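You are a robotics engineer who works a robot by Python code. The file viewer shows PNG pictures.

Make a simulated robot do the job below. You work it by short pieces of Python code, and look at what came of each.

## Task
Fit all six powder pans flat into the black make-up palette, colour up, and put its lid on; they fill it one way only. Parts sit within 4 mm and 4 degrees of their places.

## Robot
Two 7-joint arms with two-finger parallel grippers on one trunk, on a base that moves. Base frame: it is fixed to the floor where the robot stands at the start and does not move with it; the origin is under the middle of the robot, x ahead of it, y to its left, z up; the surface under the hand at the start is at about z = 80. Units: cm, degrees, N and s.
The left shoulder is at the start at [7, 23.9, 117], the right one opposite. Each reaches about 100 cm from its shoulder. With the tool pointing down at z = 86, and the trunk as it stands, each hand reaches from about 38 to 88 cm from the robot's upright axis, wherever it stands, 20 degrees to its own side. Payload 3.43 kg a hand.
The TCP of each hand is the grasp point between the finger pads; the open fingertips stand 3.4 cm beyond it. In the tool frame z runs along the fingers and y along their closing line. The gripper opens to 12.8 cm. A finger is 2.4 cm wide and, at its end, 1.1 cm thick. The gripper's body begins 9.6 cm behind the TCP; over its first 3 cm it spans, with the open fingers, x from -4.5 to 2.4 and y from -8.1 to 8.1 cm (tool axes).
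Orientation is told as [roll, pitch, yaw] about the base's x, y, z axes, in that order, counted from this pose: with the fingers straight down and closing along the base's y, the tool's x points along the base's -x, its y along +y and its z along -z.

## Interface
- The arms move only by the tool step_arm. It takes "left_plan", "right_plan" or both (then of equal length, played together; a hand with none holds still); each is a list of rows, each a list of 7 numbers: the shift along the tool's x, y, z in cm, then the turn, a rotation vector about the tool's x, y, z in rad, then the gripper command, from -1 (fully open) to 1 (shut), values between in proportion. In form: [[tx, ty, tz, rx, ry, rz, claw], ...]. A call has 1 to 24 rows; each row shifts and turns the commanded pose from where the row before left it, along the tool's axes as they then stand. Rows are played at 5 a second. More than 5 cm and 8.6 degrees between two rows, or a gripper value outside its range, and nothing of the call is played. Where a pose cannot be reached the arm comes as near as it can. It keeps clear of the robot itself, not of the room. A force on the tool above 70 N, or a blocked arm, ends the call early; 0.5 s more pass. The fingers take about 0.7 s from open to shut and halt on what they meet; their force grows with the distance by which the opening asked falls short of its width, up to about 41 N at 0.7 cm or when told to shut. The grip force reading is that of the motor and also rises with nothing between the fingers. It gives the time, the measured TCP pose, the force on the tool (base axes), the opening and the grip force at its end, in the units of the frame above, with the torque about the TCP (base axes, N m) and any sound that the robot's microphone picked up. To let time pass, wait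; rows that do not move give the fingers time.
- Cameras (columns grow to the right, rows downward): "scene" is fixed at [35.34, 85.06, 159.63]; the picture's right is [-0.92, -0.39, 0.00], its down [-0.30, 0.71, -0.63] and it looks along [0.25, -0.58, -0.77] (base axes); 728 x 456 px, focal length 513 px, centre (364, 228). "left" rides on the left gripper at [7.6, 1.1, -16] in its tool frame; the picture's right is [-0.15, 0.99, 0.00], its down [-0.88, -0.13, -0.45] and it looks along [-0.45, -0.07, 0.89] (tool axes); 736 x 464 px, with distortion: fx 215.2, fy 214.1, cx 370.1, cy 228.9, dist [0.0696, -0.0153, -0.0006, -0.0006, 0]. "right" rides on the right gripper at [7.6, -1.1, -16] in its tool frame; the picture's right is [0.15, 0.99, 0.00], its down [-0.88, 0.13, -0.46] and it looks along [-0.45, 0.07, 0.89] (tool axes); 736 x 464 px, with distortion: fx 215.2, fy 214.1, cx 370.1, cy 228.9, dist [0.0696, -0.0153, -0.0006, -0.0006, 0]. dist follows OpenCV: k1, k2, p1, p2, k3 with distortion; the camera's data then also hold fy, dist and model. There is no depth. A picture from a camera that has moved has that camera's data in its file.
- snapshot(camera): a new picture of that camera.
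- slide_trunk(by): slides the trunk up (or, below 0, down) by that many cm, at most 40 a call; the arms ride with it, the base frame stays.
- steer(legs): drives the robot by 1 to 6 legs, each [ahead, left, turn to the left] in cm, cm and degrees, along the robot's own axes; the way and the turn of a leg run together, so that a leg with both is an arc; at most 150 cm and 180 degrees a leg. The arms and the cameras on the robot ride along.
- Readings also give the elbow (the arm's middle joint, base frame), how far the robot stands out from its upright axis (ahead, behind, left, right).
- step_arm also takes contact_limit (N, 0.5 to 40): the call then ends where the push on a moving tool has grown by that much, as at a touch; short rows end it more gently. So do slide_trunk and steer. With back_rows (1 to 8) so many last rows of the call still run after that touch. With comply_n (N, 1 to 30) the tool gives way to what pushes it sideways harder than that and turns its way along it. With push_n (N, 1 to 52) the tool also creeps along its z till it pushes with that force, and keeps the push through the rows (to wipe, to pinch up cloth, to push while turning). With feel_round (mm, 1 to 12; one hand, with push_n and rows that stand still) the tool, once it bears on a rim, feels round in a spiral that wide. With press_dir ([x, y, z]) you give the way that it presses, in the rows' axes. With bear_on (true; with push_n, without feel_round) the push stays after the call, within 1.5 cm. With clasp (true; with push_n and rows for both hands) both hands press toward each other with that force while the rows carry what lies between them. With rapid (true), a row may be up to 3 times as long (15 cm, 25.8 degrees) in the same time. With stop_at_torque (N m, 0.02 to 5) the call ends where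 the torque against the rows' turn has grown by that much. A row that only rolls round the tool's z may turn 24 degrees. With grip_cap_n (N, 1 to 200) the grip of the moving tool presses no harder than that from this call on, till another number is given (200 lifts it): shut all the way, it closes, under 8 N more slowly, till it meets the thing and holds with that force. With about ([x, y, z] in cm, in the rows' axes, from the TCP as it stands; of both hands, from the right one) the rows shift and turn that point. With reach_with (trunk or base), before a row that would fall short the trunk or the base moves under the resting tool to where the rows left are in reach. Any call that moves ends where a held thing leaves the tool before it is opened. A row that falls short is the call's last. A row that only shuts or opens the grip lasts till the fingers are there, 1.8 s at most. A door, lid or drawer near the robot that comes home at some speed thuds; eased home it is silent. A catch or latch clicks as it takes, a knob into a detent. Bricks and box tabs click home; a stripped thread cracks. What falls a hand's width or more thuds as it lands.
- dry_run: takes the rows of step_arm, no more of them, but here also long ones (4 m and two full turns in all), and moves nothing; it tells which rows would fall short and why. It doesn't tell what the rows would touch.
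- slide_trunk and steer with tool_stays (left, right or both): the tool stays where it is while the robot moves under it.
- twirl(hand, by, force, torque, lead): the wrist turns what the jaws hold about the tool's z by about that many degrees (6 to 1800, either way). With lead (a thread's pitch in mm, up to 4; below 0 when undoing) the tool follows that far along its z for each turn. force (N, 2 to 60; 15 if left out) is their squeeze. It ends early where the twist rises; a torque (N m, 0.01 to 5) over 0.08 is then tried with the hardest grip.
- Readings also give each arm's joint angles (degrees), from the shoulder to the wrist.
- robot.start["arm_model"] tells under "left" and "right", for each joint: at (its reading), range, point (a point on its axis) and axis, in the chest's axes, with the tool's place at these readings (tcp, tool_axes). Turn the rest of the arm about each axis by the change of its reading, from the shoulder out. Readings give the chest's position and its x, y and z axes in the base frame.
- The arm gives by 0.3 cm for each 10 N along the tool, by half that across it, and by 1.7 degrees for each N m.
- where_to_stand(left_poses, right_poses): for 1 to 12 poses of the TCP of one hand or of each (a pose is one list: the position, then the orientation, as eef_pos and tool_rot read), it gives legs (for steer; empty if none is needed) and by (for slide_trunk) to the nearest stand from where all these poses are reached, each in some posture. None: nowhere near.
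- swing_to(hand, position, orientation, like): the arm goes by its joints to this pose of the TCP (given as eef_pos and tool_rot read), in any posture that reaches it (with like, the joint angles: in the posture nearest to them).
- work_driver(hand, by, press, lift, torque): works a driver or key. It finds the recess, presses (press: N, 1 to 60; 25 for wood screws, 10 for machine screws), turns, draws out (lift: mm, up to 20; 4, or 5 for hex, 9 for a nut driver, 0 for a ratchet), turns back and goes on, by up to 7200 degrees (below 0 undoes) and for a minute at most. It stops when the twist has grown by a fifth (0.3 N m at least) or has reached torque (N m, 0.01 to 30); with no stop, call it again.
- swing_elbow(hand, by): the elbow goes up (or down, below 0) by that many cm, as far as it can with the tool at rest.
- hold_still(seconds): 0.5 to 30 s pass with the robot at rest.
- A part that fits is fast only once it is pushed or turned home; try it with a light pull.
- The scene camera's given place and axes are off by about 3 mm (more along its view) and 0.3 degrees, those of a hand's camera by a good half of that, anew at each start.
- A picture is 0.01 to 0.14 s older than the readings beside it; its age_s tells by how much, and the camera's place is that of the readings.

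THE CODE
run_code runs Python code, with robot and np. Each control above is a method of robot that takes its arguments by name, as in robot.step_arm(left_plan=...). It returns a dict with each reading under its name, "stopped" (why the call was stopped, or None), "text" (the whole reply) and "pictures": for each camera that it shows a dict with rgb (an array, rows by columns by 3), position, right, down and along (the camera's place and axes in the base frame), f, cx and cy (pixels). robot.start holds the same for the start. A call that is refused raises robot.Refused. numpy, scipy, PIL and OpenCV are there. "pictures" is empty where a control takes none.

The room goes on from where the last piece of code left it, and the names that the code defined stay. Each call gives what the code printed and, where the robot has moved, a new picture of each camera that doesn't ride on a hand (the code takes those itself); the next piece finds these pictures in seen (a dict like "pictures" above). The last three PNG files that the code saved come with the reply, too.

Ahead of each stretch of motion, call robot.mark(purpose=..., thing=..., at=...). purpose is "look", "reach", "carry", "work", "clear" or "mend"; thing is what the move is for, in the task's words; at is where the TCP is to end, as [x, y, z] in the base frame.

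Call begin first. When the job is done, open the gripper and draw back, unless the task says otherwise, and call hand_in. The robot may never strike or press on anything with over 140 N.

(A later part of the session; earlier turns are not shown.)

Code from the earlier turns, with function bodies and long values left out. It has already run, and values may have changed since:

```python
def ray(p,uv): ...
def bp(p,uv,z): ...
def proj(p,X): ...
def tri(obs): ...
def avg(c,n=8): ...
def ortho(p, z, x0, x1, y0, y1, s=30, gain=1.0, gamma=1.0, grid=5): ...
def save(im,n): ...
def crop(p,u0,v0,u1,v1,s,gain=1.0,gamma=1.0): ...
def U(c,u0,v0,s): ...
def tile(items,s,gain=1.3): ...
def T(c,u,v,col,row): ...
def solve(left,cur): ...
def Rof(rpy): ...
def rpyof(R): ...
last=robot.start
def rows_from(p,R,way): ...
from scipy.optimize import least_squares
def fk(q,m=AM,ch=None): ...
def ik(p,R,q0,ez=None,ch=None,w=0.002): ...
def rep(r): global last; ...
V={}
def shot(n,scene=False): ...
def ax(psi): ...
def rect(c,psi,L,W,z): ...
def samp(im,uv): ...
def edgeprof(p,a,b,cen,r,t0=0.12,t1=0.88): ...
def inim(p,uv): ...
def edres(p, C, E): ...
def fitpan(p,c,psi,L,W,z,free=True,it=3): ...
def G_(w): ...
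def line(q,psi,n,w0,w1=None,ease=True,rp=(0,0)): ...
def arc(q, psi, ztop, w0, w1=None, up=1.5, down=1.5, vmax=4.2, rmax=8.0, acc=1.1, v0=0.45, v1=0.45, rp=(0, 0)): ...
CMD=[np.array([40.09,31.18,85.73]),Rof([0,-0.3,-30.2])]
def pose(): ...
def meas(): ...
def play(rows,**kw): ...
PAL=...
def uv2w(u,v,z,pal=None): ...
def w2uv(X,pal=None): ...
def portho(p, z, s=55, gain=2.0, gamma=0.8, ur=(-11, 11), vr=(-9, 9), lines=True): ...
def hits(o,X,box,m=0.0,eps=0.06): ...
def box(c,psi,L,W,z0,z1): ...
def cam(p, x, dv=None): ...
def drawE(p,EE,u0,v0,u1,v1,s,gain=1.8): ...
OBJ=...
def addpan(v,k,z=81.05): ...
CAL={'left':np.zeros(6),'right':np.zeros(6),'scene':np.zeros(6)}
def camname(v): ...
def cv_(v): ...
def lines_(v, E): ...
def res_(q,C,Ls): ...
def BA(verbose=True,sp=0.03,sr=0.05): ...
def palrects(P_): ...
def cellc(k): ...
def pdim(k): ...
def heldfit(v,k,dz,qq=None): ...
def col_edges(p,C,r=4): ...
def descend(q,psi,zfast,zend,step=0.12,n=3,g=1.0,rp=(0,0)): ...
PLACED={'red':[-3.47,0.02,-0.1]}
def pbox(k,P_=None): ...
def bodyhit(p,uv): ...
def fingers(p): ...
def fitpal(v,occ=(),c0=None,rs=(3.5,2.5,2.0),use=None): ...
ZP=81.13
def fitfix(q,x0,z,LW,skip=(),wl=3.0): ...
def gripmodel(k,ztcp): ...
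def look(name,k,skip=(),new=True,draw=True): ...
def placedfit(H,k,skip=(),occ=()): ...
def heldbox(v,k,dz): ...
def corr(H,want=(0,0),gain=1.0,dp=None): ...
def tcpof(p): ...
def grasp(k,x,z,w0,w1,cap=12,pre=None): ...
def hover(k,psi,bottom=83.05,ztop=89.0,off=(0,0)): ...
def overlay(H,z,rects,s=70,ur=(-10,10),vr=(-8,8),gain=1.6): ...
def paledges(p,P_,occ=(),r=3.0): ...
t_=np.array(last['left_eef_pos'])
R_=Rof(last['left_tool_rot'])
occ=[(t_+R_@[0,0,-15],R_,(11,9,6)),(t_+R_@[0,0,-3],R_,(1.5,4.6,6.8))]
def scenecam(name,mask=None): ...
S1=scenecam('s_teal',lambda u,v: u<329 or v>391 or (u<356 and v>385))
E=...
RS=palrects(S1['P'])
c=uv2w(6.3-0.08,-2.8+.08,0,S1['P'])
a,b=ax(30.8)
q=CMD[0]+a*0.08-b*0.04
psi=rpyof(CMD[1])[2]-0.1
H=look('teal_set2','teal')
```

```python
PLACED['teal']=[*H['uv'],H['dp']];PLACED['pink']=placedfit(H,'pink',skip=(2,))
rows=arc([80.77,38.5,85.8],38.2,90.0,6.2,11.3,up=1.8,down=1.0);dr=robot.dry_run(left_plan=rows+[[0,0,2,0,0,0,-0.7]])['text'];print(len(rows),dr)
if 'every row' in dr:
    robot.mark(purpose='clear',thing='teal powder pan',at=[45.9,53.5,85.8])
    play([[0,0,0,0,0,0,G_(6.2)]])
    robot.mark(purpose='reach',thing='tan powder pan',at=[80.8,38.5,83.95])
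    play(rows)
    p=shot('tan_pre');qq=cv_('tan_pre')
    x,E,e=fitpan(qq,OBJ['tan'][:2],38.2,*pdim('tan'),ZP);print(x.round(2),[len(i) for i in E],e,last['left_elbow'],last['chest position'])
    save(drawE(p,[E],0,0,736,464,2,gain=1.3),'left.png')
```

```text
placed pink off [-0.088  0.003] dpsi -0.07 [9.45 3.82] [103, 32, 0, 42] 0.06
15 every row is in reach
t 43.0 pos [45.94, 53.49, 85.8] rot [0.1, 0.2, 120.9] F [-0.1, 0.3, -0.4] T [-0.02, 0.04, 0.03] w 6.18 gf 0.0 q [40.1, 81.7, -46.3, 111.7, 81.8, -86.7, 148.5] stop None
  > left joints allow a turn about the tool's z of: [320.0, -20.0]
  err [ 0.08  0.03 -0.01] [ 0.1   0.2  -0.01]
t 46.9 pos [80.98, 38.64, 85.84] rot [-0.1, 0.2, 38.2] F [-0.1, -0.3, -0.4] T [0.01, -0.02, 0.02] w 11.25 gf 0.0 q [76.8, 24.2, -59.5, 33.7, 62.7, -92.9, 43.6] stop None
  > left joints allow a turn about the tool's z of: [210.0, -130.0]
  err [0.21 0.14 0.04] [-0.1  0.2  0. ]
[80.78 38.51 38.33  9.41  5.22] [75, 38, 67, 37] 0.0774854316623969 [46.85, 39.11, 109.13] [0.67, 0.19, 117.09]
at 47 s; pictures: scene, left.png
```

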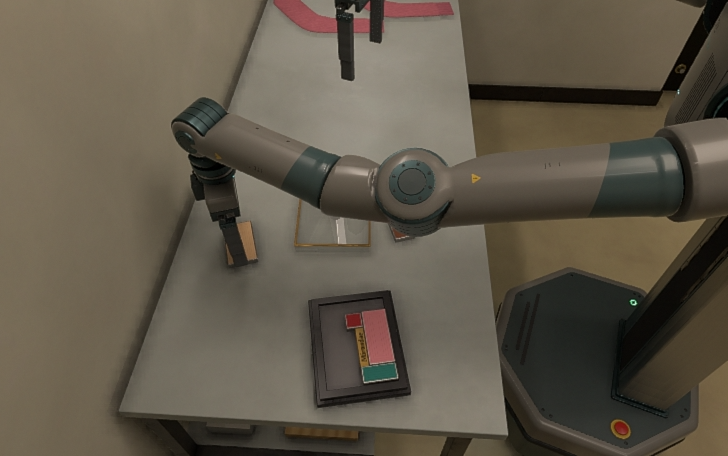

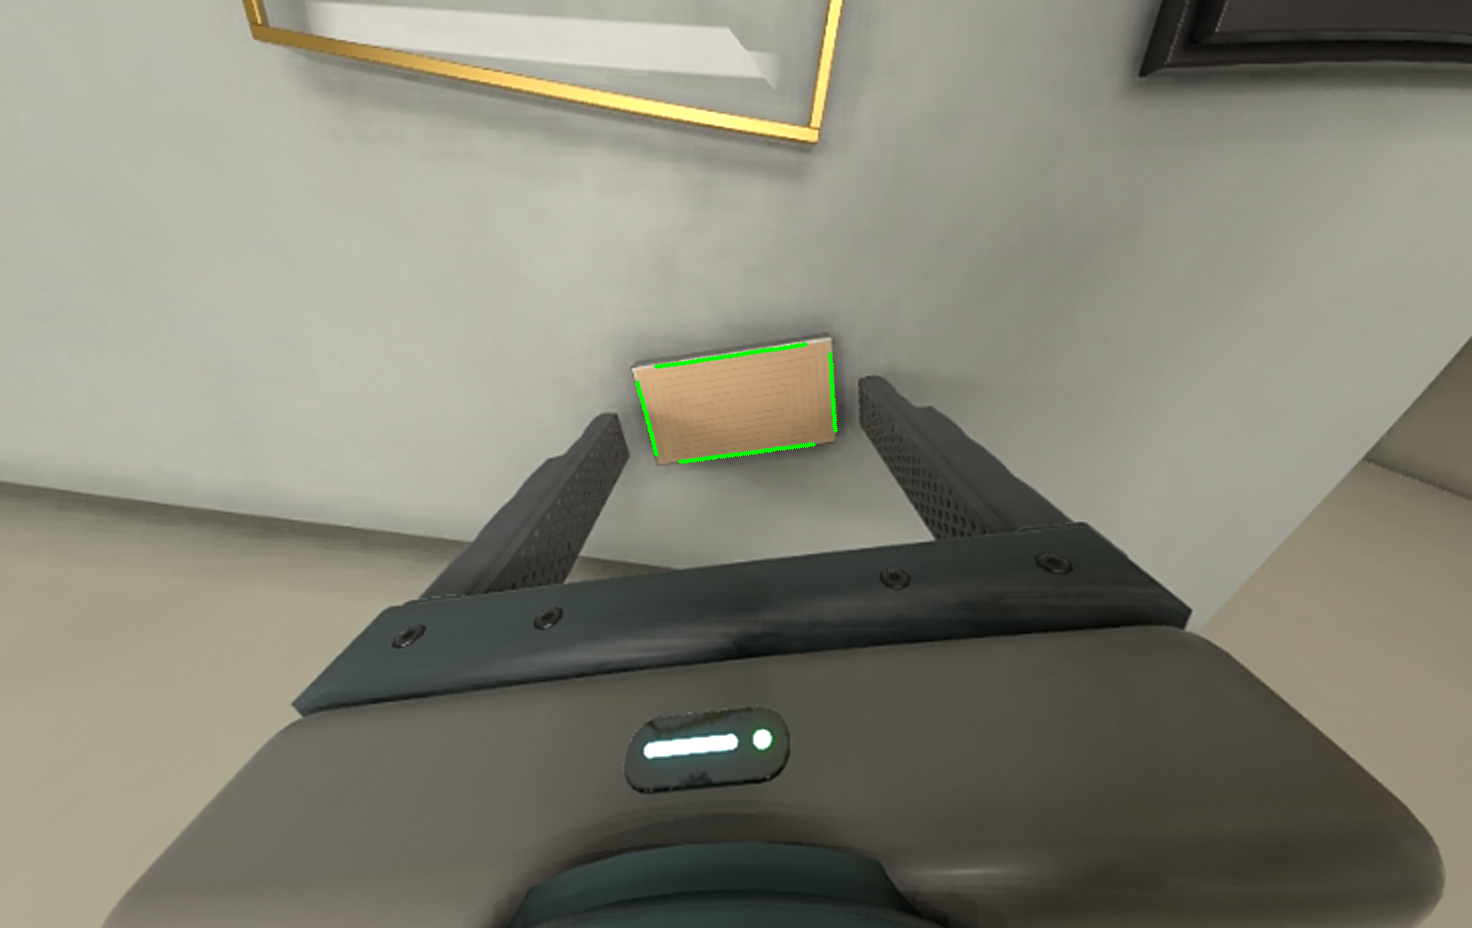

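```python
xx=x.copy();xx[:2]+=0.12*ax(x[2])[1][:2]
print(grasp('tan',xx,83.92,11.3,10.8,cap=14))
```

```text
t 49.4 pos [80.71, 38.48, 83.92] rot [-0.1, 0.1, 38.2] F [0.3, 1.4, -1.0] T [0.0, -0.03, -0.04] w 10.94 gf 0.1 q [75.4, 24.0, -59.3, 33.5, 62.2, -91.6, 43.6] stop None
  > left joints allow a turn about the tool's z of: [210.0, -130.0]
  err [-0.08 -0.03  0.  ] [-0.1   0.1  -0.13]
at [80.78 38.57 38.29  9.51  5.29] [81, 40, 72, 39] 0.08 [80.63 38.62 84.12]
t 51.0 pos [80.73, 38.46, 83.9] rot [-0.1, 0.4, 38.1] F [0.7, 0.4, -0.4] T [0.02, 0.02, 0.02] w 9.68 gf 11.9 q [75.5, 23.7, -59.2, 32.7, 62.3, -91.6, 43.2] stop None
  > left joints allow a turn about the tool's z of: [210.0, -130.0]
  err [-0.06 -0.05 -0.02] [-0.1   0.4  -0.23]
grip [80.94 38.57 38.33  9.47  5.27] [81, 40, 72, 39] 0.1 [80.83 38.57 84.04]
z [83.92 83.92 83.92 84.12 83.9  84.04]
tan {'dz': 2.841128774240886, 'loc': array([-0.06998573, -0.06516739,  2.8407955 ]), 'dp': np.float64(0.13688672823735004), 'LW': array([9.43150994, 5.25202028])}
True
at 51 s; pictures: scene, left.png
```

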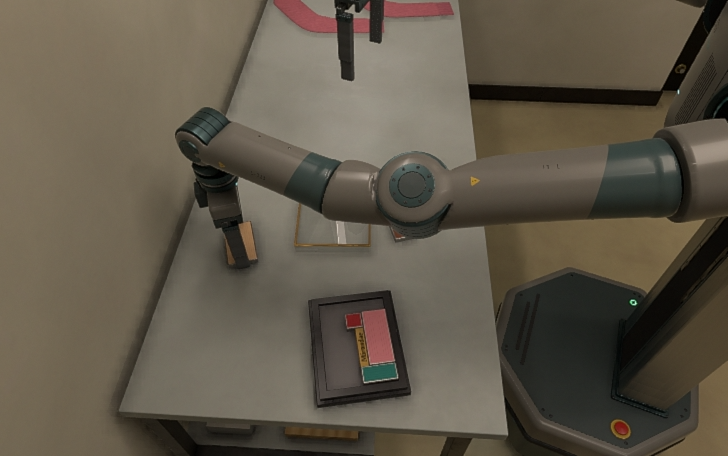

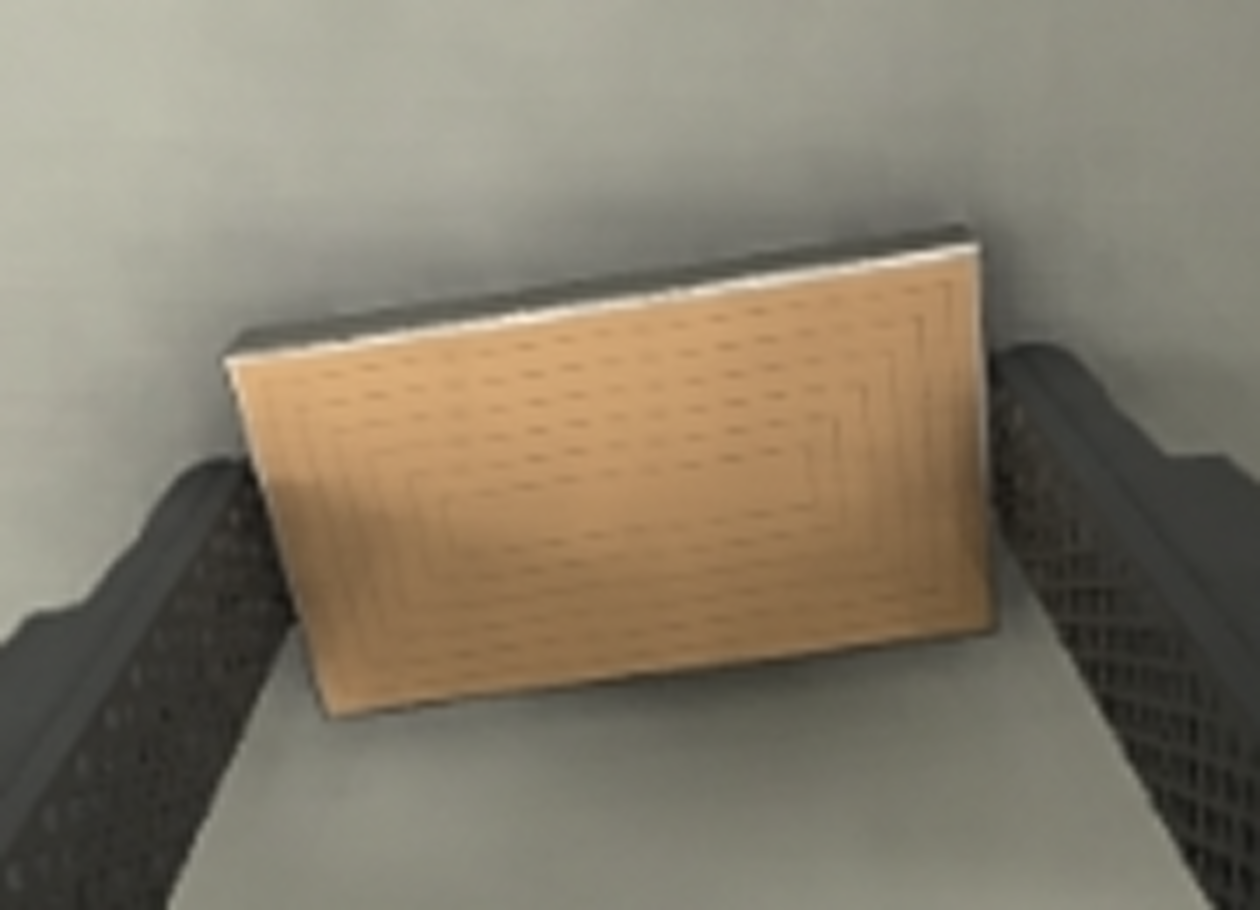

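```python
rows,ok=hover('tan',30.82)
if ok:
    play(rows);H=look('tan_hov','tan');print(last['left_elbow'],tcpof(V['tan_hov'])[0])
    placedfit(H,'red',skip=(1,));placedfit(H,'pink');placedfit(H,'teal',skip=(2,))
    RS=palrects(H['P']);x=H['x'];hb=H['zb']
    save(overlay(H,82.54,[(RS['rt'],(0,255,255)),(RS['gt'],(0,0,255)),(rect(x[:2],x[2],9.68,5.48,hb+1.0),(255,0,0)),(rect(x[:2],x[2],9.68,5.48,hb),(255,255,0))]),'o1.png')
```

```text
13 every row is in reach
t 54.8 pos [52.3, 53.46, 87.06] rot [0.3, 0.0, 30.7] F [0.5, 0.1, -0.8] T [-0.03, 0.05, -0.02] w 9.68 gf 12.2 q [52.3, 73.1, -51.8, 101.6, 80.0, -93.6, 55.4] stop None
  > left joints allow a turn about the tool's z of: [220.0, -120.0]
  err [-0.11  0.15  0.07] [0.3  0.   0.02]
tan_hov pal [51.56 49.37 30.67 -0.11 -0.    0.01] {'rt': [(3, 35, -0.09)], 'rf': [(3, 35, 0.11)], 'ut': [(3, 44, -0.01)], 'bt': [(0, 72, -0.01), (1, 33, 0.0), (2, 1, -0.31)]}
held tan [52.41 53.27 30.55  9.42  5.27] [81, 40, 71, 37] 0.14 | off [ 0.117 -0.077] dpsi -0.12 | from grip: off [ 0.105 -0.072] dpsi 0.12 | bottom 82.91
[19.92, 64.02, 109.62] [52.33823521 53.27238214 86.96311311]
placed red off [0.049 0.075] dpsi 0.28 [2.4 2.4] [19, 0, 18, 19] 0.06
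placed pink off [-0.124  0.034] dpsi -0.16 [9.45 3.83] [87, 37, 79, 37] 0.08
placed teal off [-0.053  0.021] dpsi -0.01 [2.43 5.23] [23, 50, 0, 50] 0.08
at 55 s; pictures: scene, o0.png, o1.png
```

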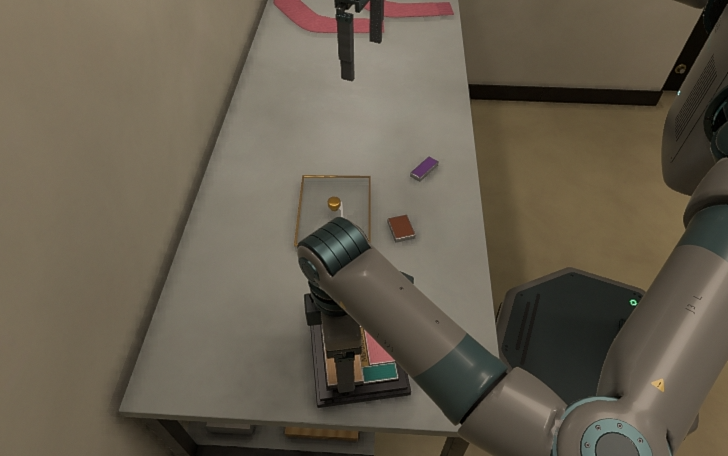

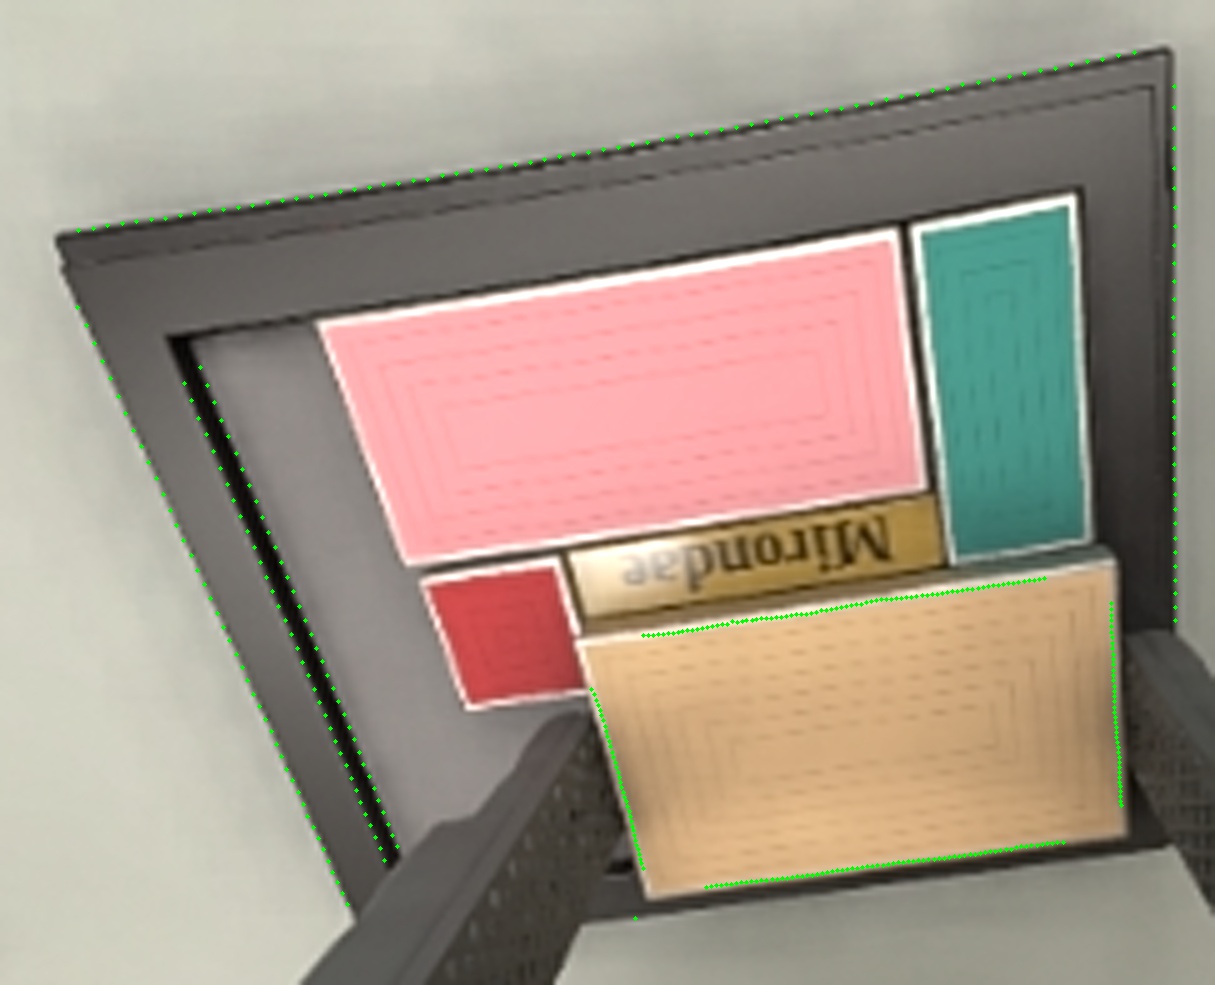

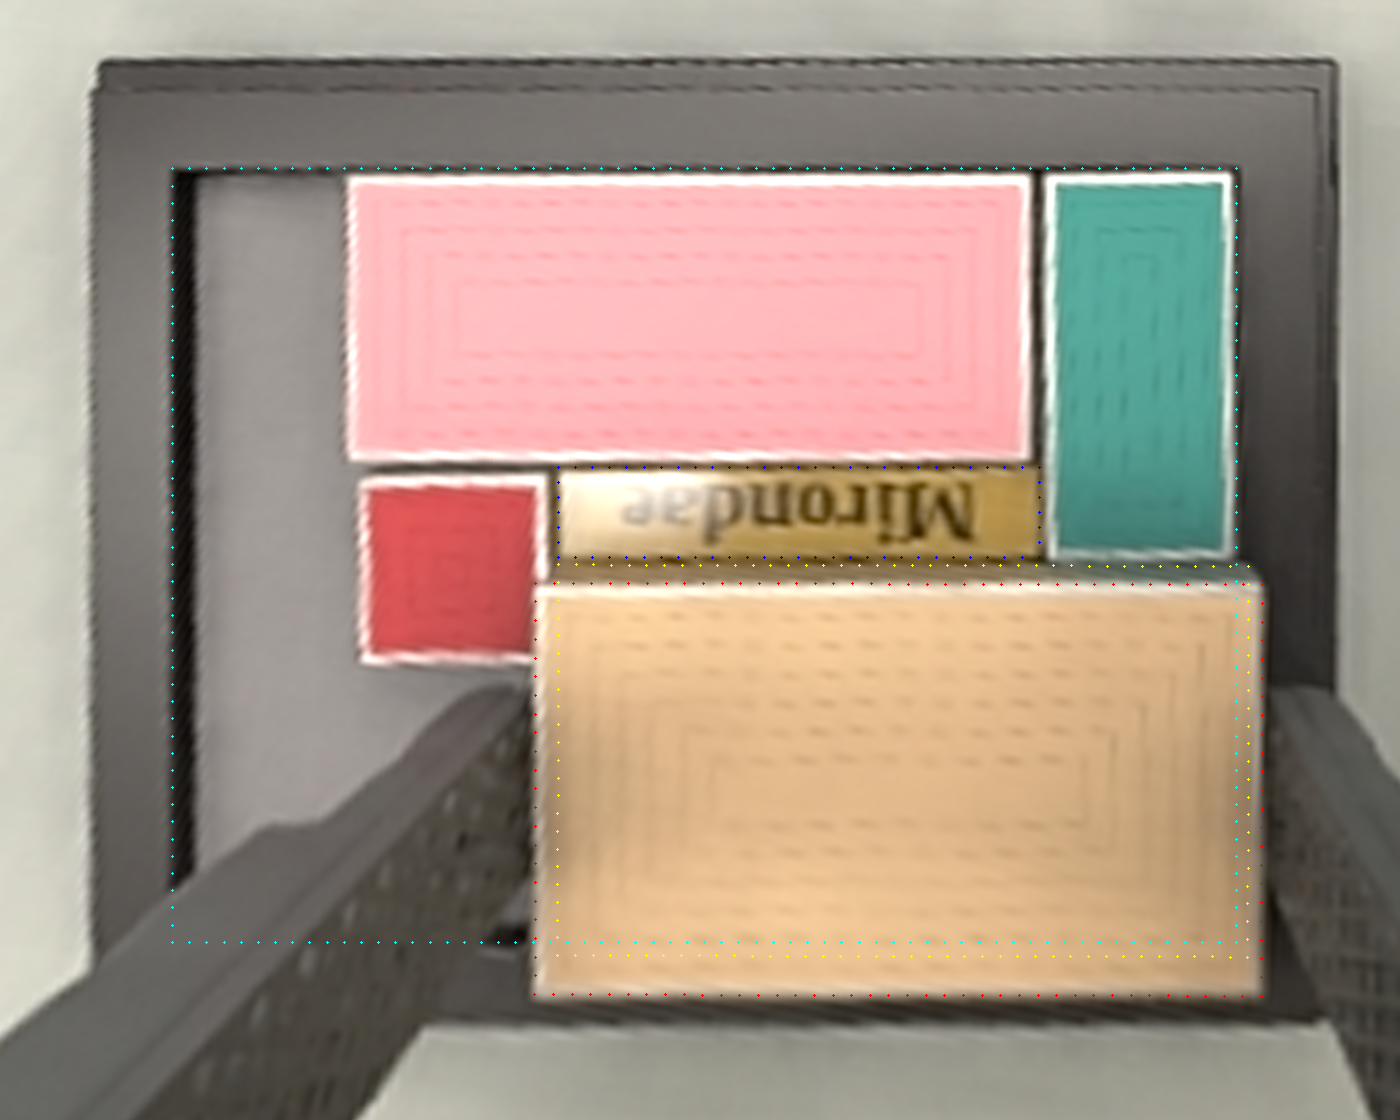

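```python
PLACED['teal']=[6.3-.05,-2.8+.02,0];PLACED['pink']=[-.11,-3.48,-.15];PLACED['red']=[-3.44,.07,.2]
q,psi=corr(H,(0.01,0.05),dp=0.0)
play(descend(q,psi,CMD[0][2]-0.15,CMD[0][2]-0.6,step=0.15,n=1),contact_limit=2.5)
H=look('tan_low','tan');print(CMD[0],tcpof(V['tan_low'])[0]);placedfit(H,'red',skip=(1,));placedfit(H,'teal',skip=(2,))
RS=palrects(H['P']);x=H['x'];hb=H['zb']
save(overlay(H,82.54,[(RS['rt'],(0,255,255)),(RS['gt'],(0,0,255)),(rect(x[:2],x[2],9.68,5.48,hb+1.0),(255,0,0)),(rect(x[:2],x[2],9.68,5.48,hb),(255,255,0))]),'o1.png')
```

```text
t 55.9 pos [52.64, 53.28, 86.29] rot [0.2, 0.0, 30.7] F [0.3, -0.2, -0.9] T [0.07, -0.03, 0.01] w 9.68 gf 11.9 q [52.0, 72.7, -52.0, 101.1, 79.5, -93.2, 55.2] stop None
  > left joints allow a turn about the tool's z of: [220.0, -120.0]
  err [ 0.07 -0.   -0.1 ] [0.2  0.   0.02]
tan_low pal [51.48 49.31 30.81 -0.01 -0.02  0.01] {'rt': [(3, 36, -0.09)], 'rf': [(3, 35, 0.11)], 'ut': [(3, 45, -0.01)], 'bt': [(0, 74, -0.0), (1, 35, 0.01), (2, 1, -0.14)], 'gt': [(2, 21, 0.01)]}
held tan [52.59 53.2  30.75  9.42  5.26] [81, 40, 71, 38] 0.12 | off [-0.027  0.14 ] dpsi -0.06 | from grip: off [-0.038  0.143] dpsi 0.08 | bottom 82.43
[52.57069111 53.28213626 86.3907955 ] [52.51131664 53.20612513 86.37798457]
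placed red off [0.022 0.077] dpsi -0.26 [2.4 2.4] [20, 0, 19, 20] 0.06
placed teal off [-0.041  0.02 ] dpsi 0.10 [2.42 5.23] [24, 52, 0, 51] 0.08
at 56 s; pictures: scene, o0.png, o1.png
```

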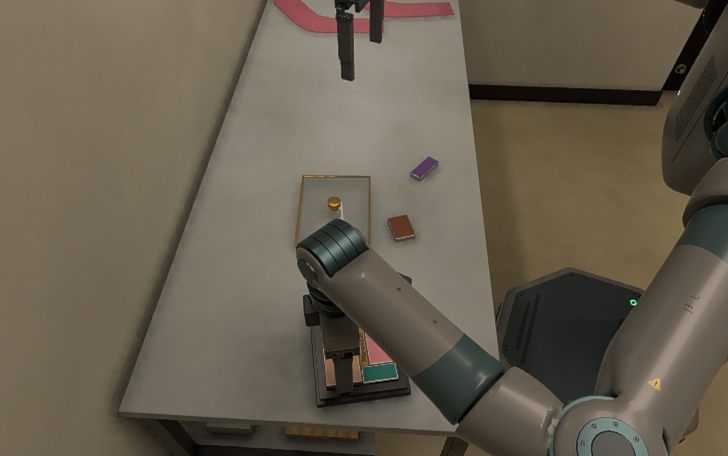

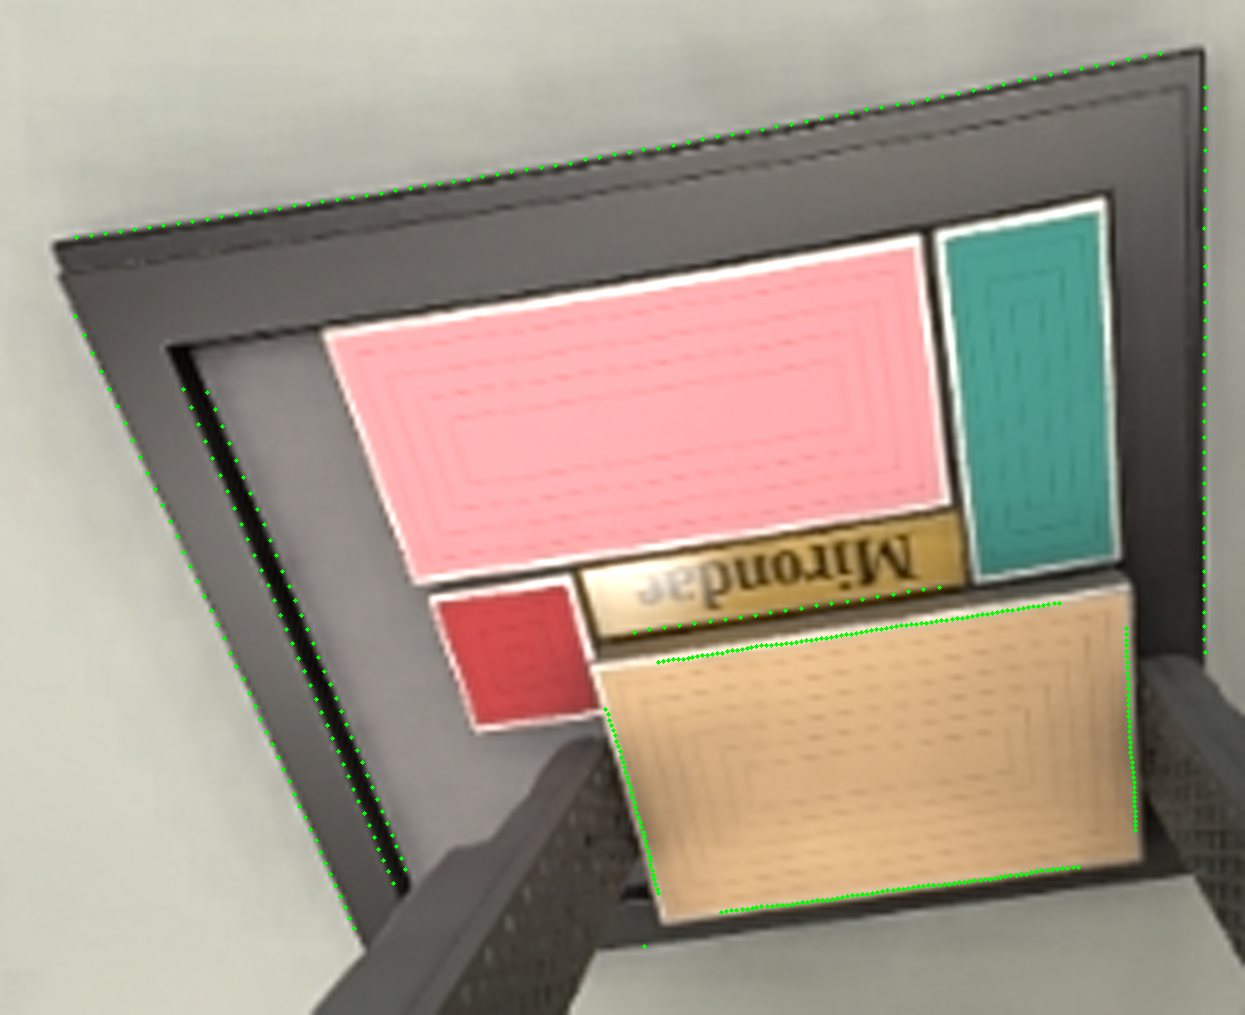

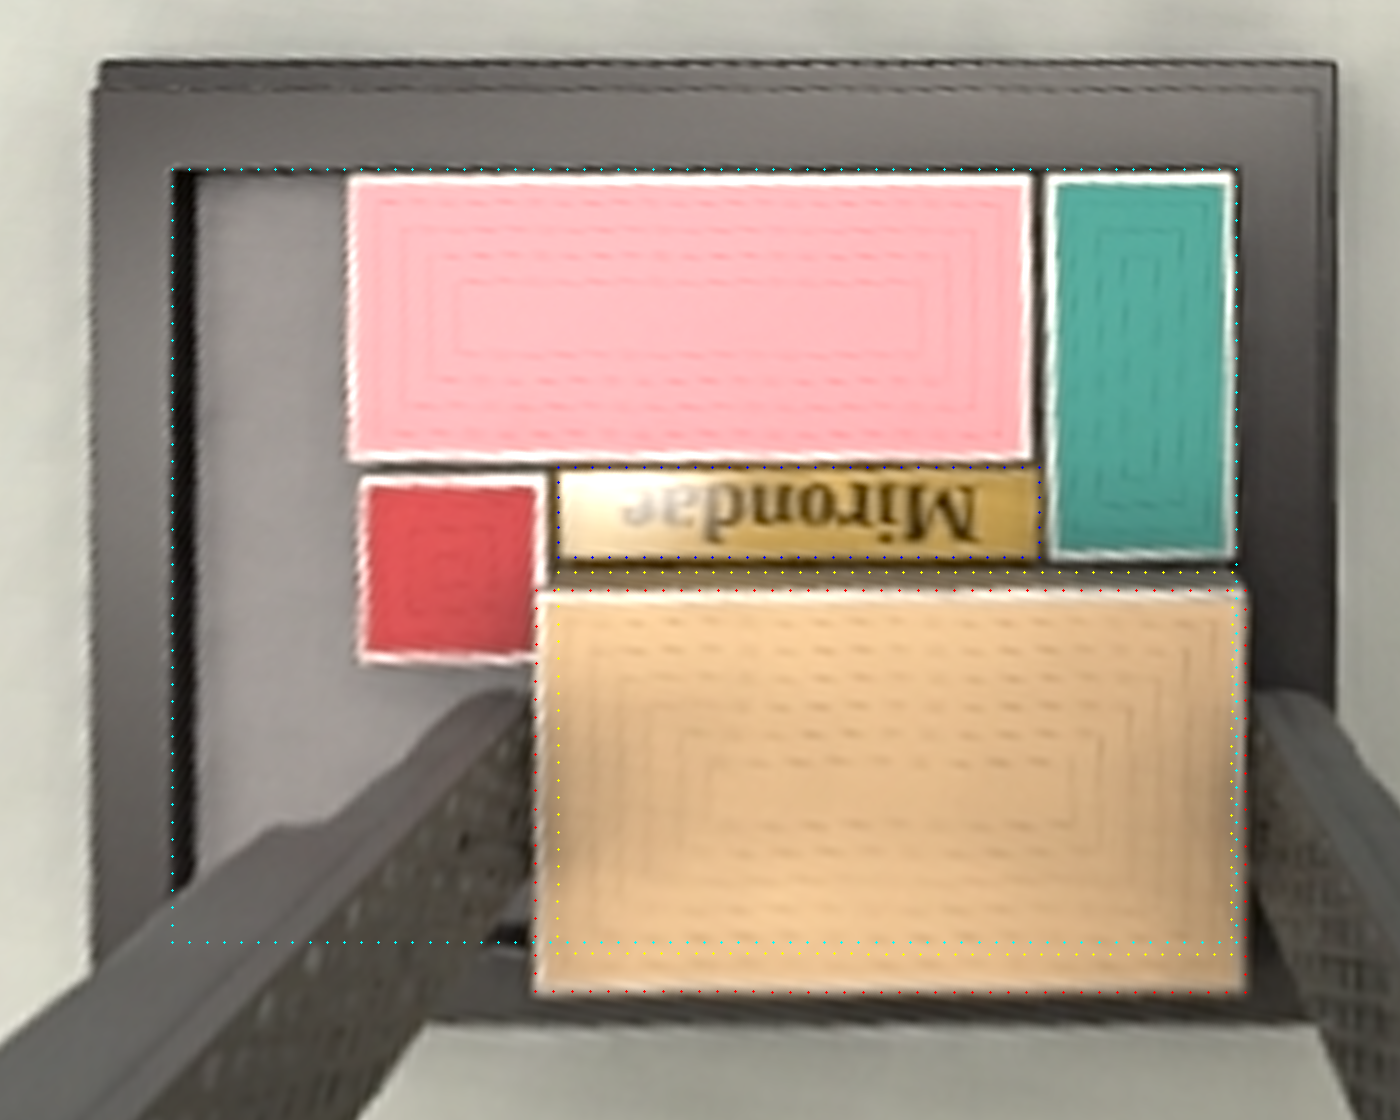

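```python
q,psi=corr(H,(-0.02,0.0),dp=0.0)
play(descend(q,psi,CMD[0][2]-0.0,85.3,step=0.14,n=1),contact_limit=2.5)
H=look('tan_set','tan');print(CMD[0],tcpof(V['tan_set'])[0]);placedfit(H,'red',skip=(1,));placedfit(H,'teal',skip=(2,))
```

```text
t 57.9 pos [52.48, 53.33, 85.9] rot [0.2, 0.0, 30.7] F [-0.3, -0.3, -1.9] T [-0.01, -0.01, -0.02] w 9.68 gf 12.2 q [51.2, 72.8, -52.1, 101.2, 79.3, -92.4, 55.2] stop stopped in row 8 (left hand): the force on the tool changed by as much as was asked; the commanded pose now lies on the row's line, as far along as the tool got
  > left joints allow a turn about the tool's z of: [220.0, -120.0]
  > stopped in row 8 (left hand): the force on the tool changed by as much as was asked; the commanded pose now lies on the row's line, as far along as the tool got
  err [0.03 0.11 0.  ] [0.2  0.   0.02]
tan_set pal [51.5  49.39 30.8  -0.14 -0.03  0.02] {'rt': [(3, 36, -0.08)], 'rf': [(3, 36, 0.11)], 'ut': [(2, 37, -0.03), (3, 45, -0.01)], 'bt': [(0, 76, -0.02), (1, 35, 0.02)]}
held tan [52.44 53.28 30.78  9.42  5.26] [80, 40, 71, 39] 0.12 | off [ 0.06  -0.005] dpsi -0.01 | from grip: off [ 0.049 -0.002] dpsi 0.09 | bottom 81.76
[52.44701637 53.21706188 85.9       ] [52.35846218 53.28820057 85.83795278]
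placed red off [-0.001  0.076] dpsi -0.30 [2.4 2.4] [20, 0, 19, 20] 0.06
placed teal off [-0.041  0.02 ] dpsi 0.04 [2.42 5.23] [25, 54, 0, 53] 0.09
at 58 s; pictures: scene, o0.png
```

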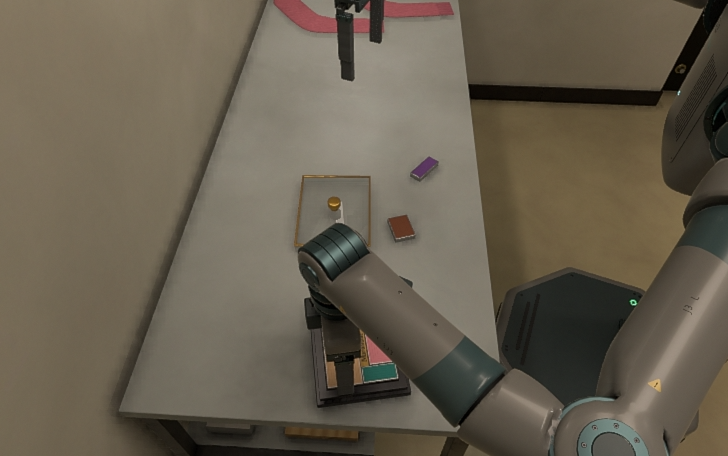

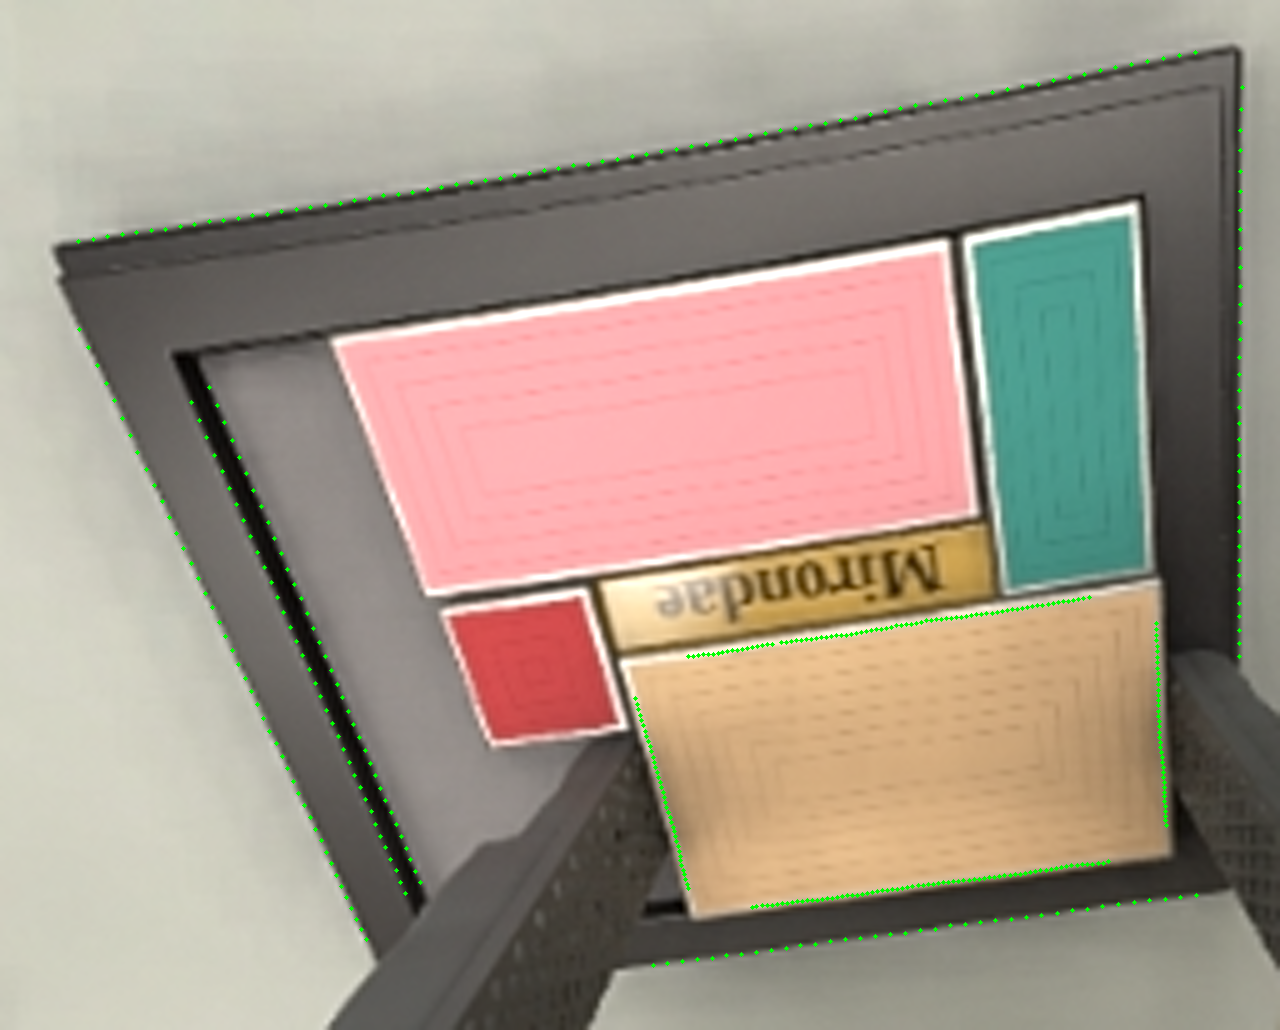

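```python
PLACED['tan']=[*H['uv'],H['dp']]
rows=arc([54.46,5.0,85.8],-17.6,88.8,10.3,8.4,up=1.8,down=1.0,vmax=4.6);dr=robot.dry_run(left_plan=rows+[[0,0,2,0,0,0,-0.3]])['text'];print(len(rows),dr)
print(tri([(cv_('s0'),(285+540.5/11-.5,165+395.5/11-.5)),(cv_('r0'),(420+590.5/8-.5,95+600.5/8-.5))]))
if 'every row' in dr:
    robot.mark(purpose='clear',thing='tan powder pan',at=[52.4,53.3,85.85])
    play([[0,0,0,0,0,0,G_(10.3)]])
    robot.mark(purpose='reach',thing='purple powder pan',at=[54.5,5.0,83.95])
    play(rows)
    p=shot('purple_pre');qq=cv_('purple_pre')
    x,E,e=fitpan(qq,OBJ['purple'][:2],-17.6,*pdim('purple'),ZP);print(x.round(2),[len(i) for i in E],e,last['left_elbow'],last['chest position'])
    save(drawE(p,[E],0,0,736,464,2,gain=1.3),'left.png')
    s=avg('scene');save(crop(s,295,280,425,415,8,gain=1.5),'o0.png')
```

```text
15 every row is in reach
(array([67.05419785, 24.38773906, 84.33228878]), [0.07, 0.07])
t 58.5 pos [52.44, 53.31, 85.93] rot [0.2, 0.1, 30.7] F [0.3, -0.1, -0.1] T [0.02, 0.02, 0.01] w 10.3 gf 0.0 q [51.2, 72.8, -52.1, 101.2, 79.4, -92.4, 55.2] stop None
  > left joints allow a turn about the tool's z of: [220.0, -120.0]
  err [-0.01  0.09  0.03] [0.2  0.1  0.02]
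t 62.0 pos [54.46, 4.95, 85.97] rot [-0.2, 0.0, -17.4] F [-0.5, 0.0, -0.2] T [-0.03, 0.01, -0.02] w 8.37 gf 0.0 q [73.2, 22.8, -79.5, 107.3, 76.0, -98.0, 64.6] stop None
  > left joints allow a turn about the tool's z of: [230.0, -110.0]
  err [ 0.   -0.05  0.17] [-0.2  0.   0.2]
[ 54.44   4.85 -17.48   6.71   2.53] [51, 17, 48, 17] 0.07903803535412422 [46.29, 37.71, 105.63] [0.65, 0.12, 117.06]
at 62 s; pictures: scene, left.png, o0.png
```

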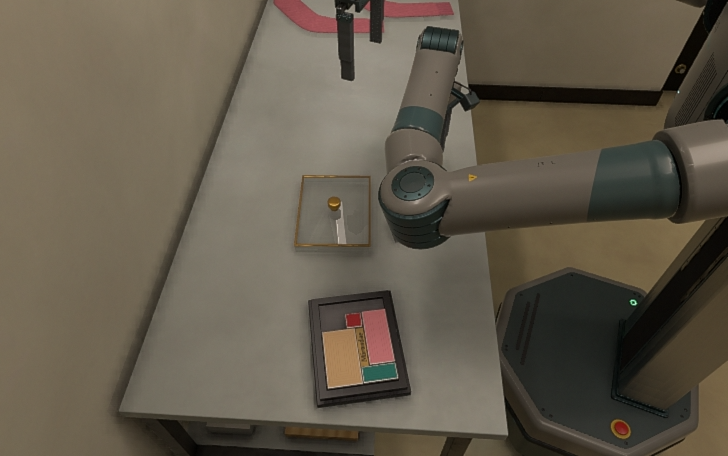

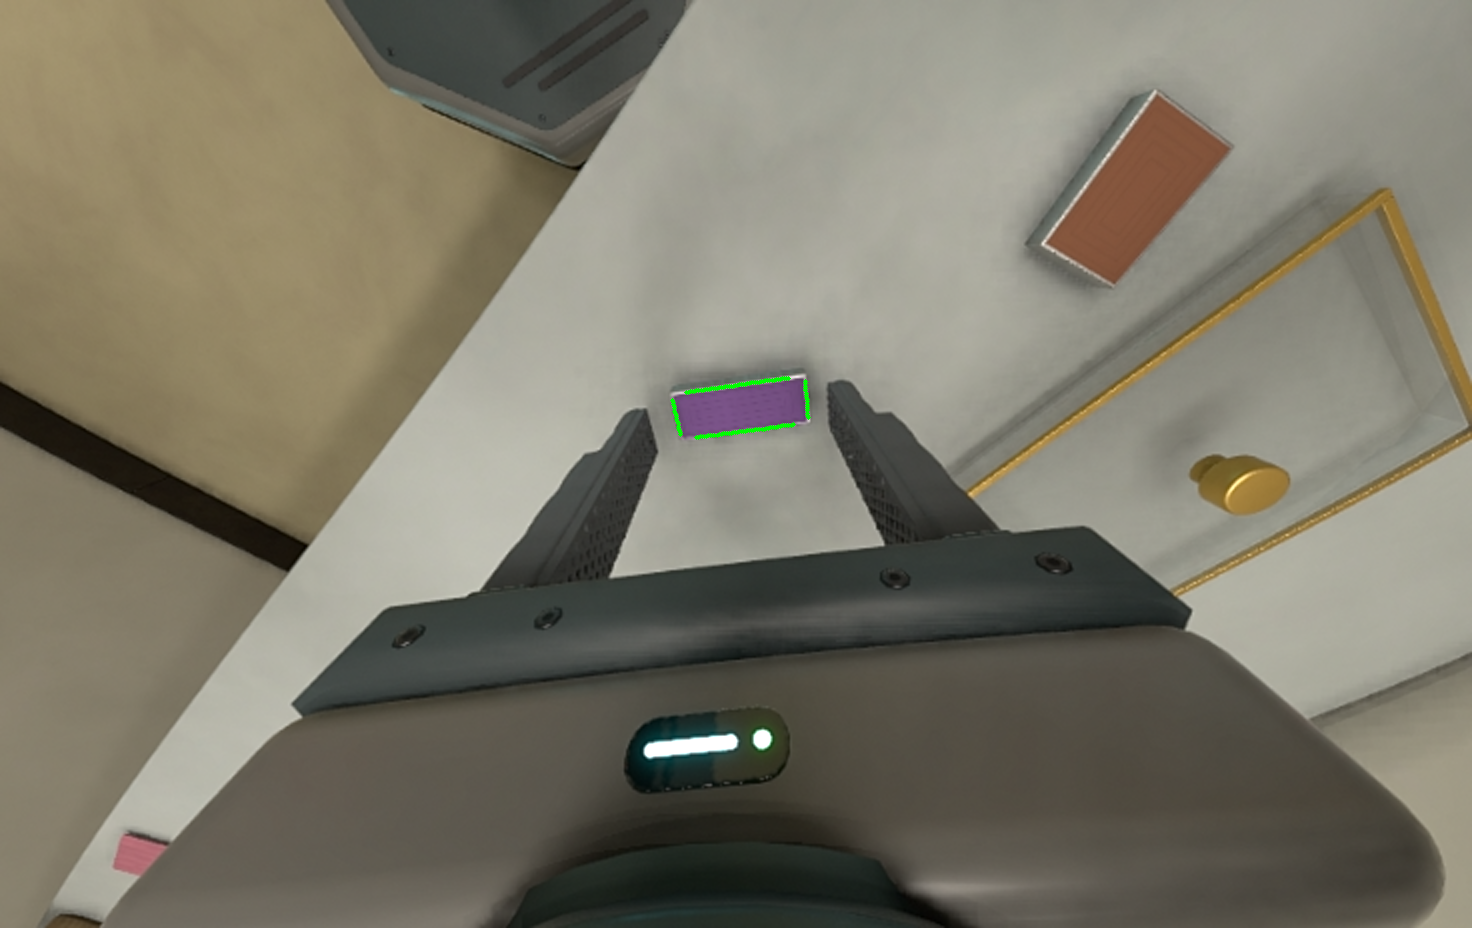

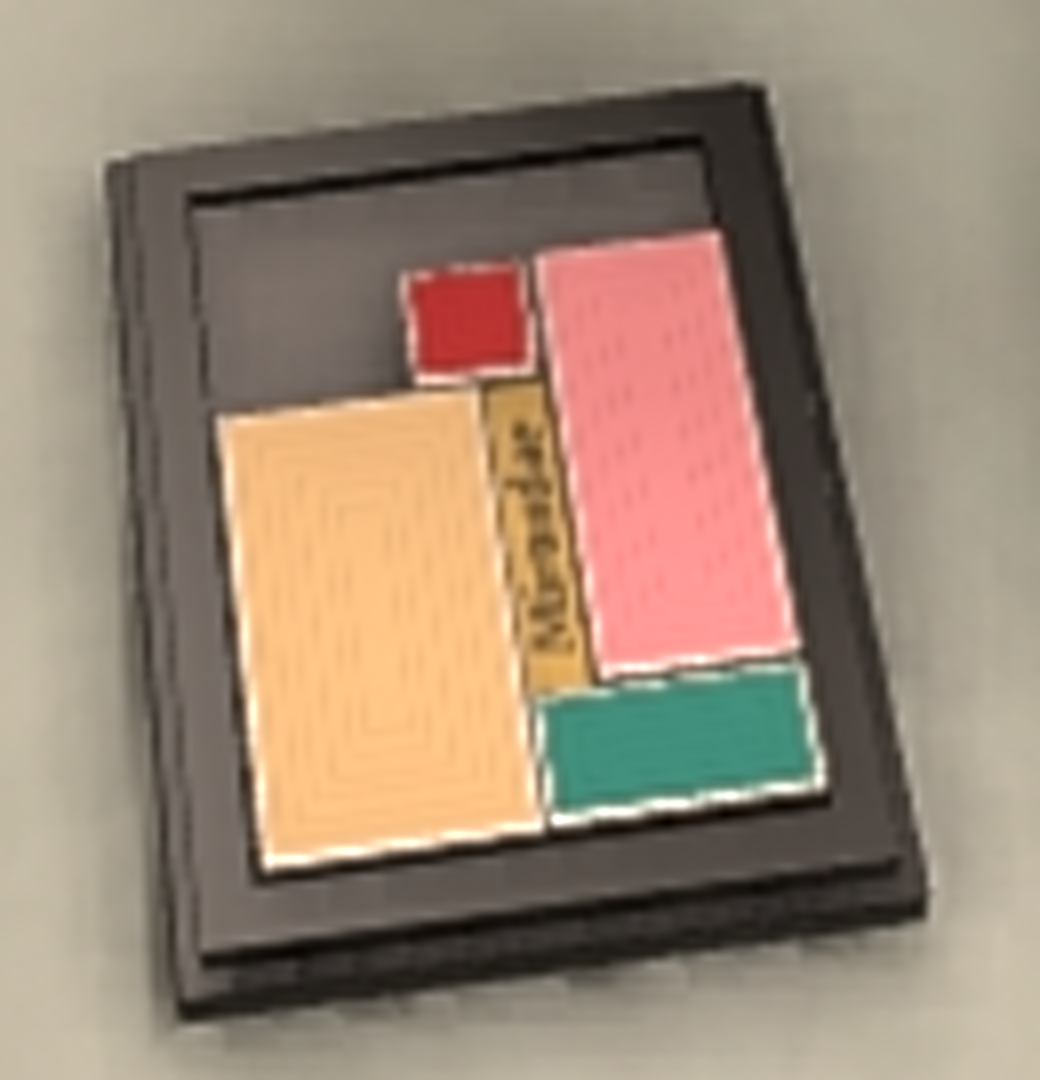

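```python
print(grasp('purple',x,83.93,8.4,8.0,cap=12))
```

```text
t 63.2 pos [54.45, 5.06, 83.92] rot [-0.3, 0.1, -17.4] F [0.6, 0.0, 0.6] T [-0.02, 0.05, 0.06] w 7.96 gf 0.0 q [71.6, 22.9, -80.4, 106.5, 74.2, -96.7, 63.8] stop None
  > left joints allow a turn about the tool's z of: [230.0, -110.0]
  err [-0.06  0.06 -0.01] [-0.3   0.1   0.08]
at [ 54.61   4.97 -17.56   6.7    2.52] [55, 19, 52, 18] 0.08 [54.61  5.04 83.96]
t 64.6 pos [54.45, 5.08, 83.9] rot [-0.2, -0.1, -17.4] F [0.6, -1.0, -0.5] T [0.01, -0.01, -0.03] w 6.84 gf 10.7 q [71.6, 22.9, -80.4, 106.6, 74.0, -96.7, 63.9] stop None
  > left joints allow a turn about the tool's z of: [230.0, -110.0]
  err [-0.06  0.08 -0.03] [-0.2  -0.1   0.08]
grip [ 54.64   4.9  -17.46   6.69   2.52] [55, 19, 52, 18] 0.11 [54.64  4.94 83.88]
z [83.93 83.93 83.92 83.96 83.9  83.88]
purple {'dz': 2.7904220825587203, 'loc': array([-0.03023441, -0.03856463,  2.7900787 ]), 'dp': np.float64(-0.04869830782015683), 'LW': array([6.70108213, 2.52378202])}
True
at 65 s; pictures: scene, left.png
```

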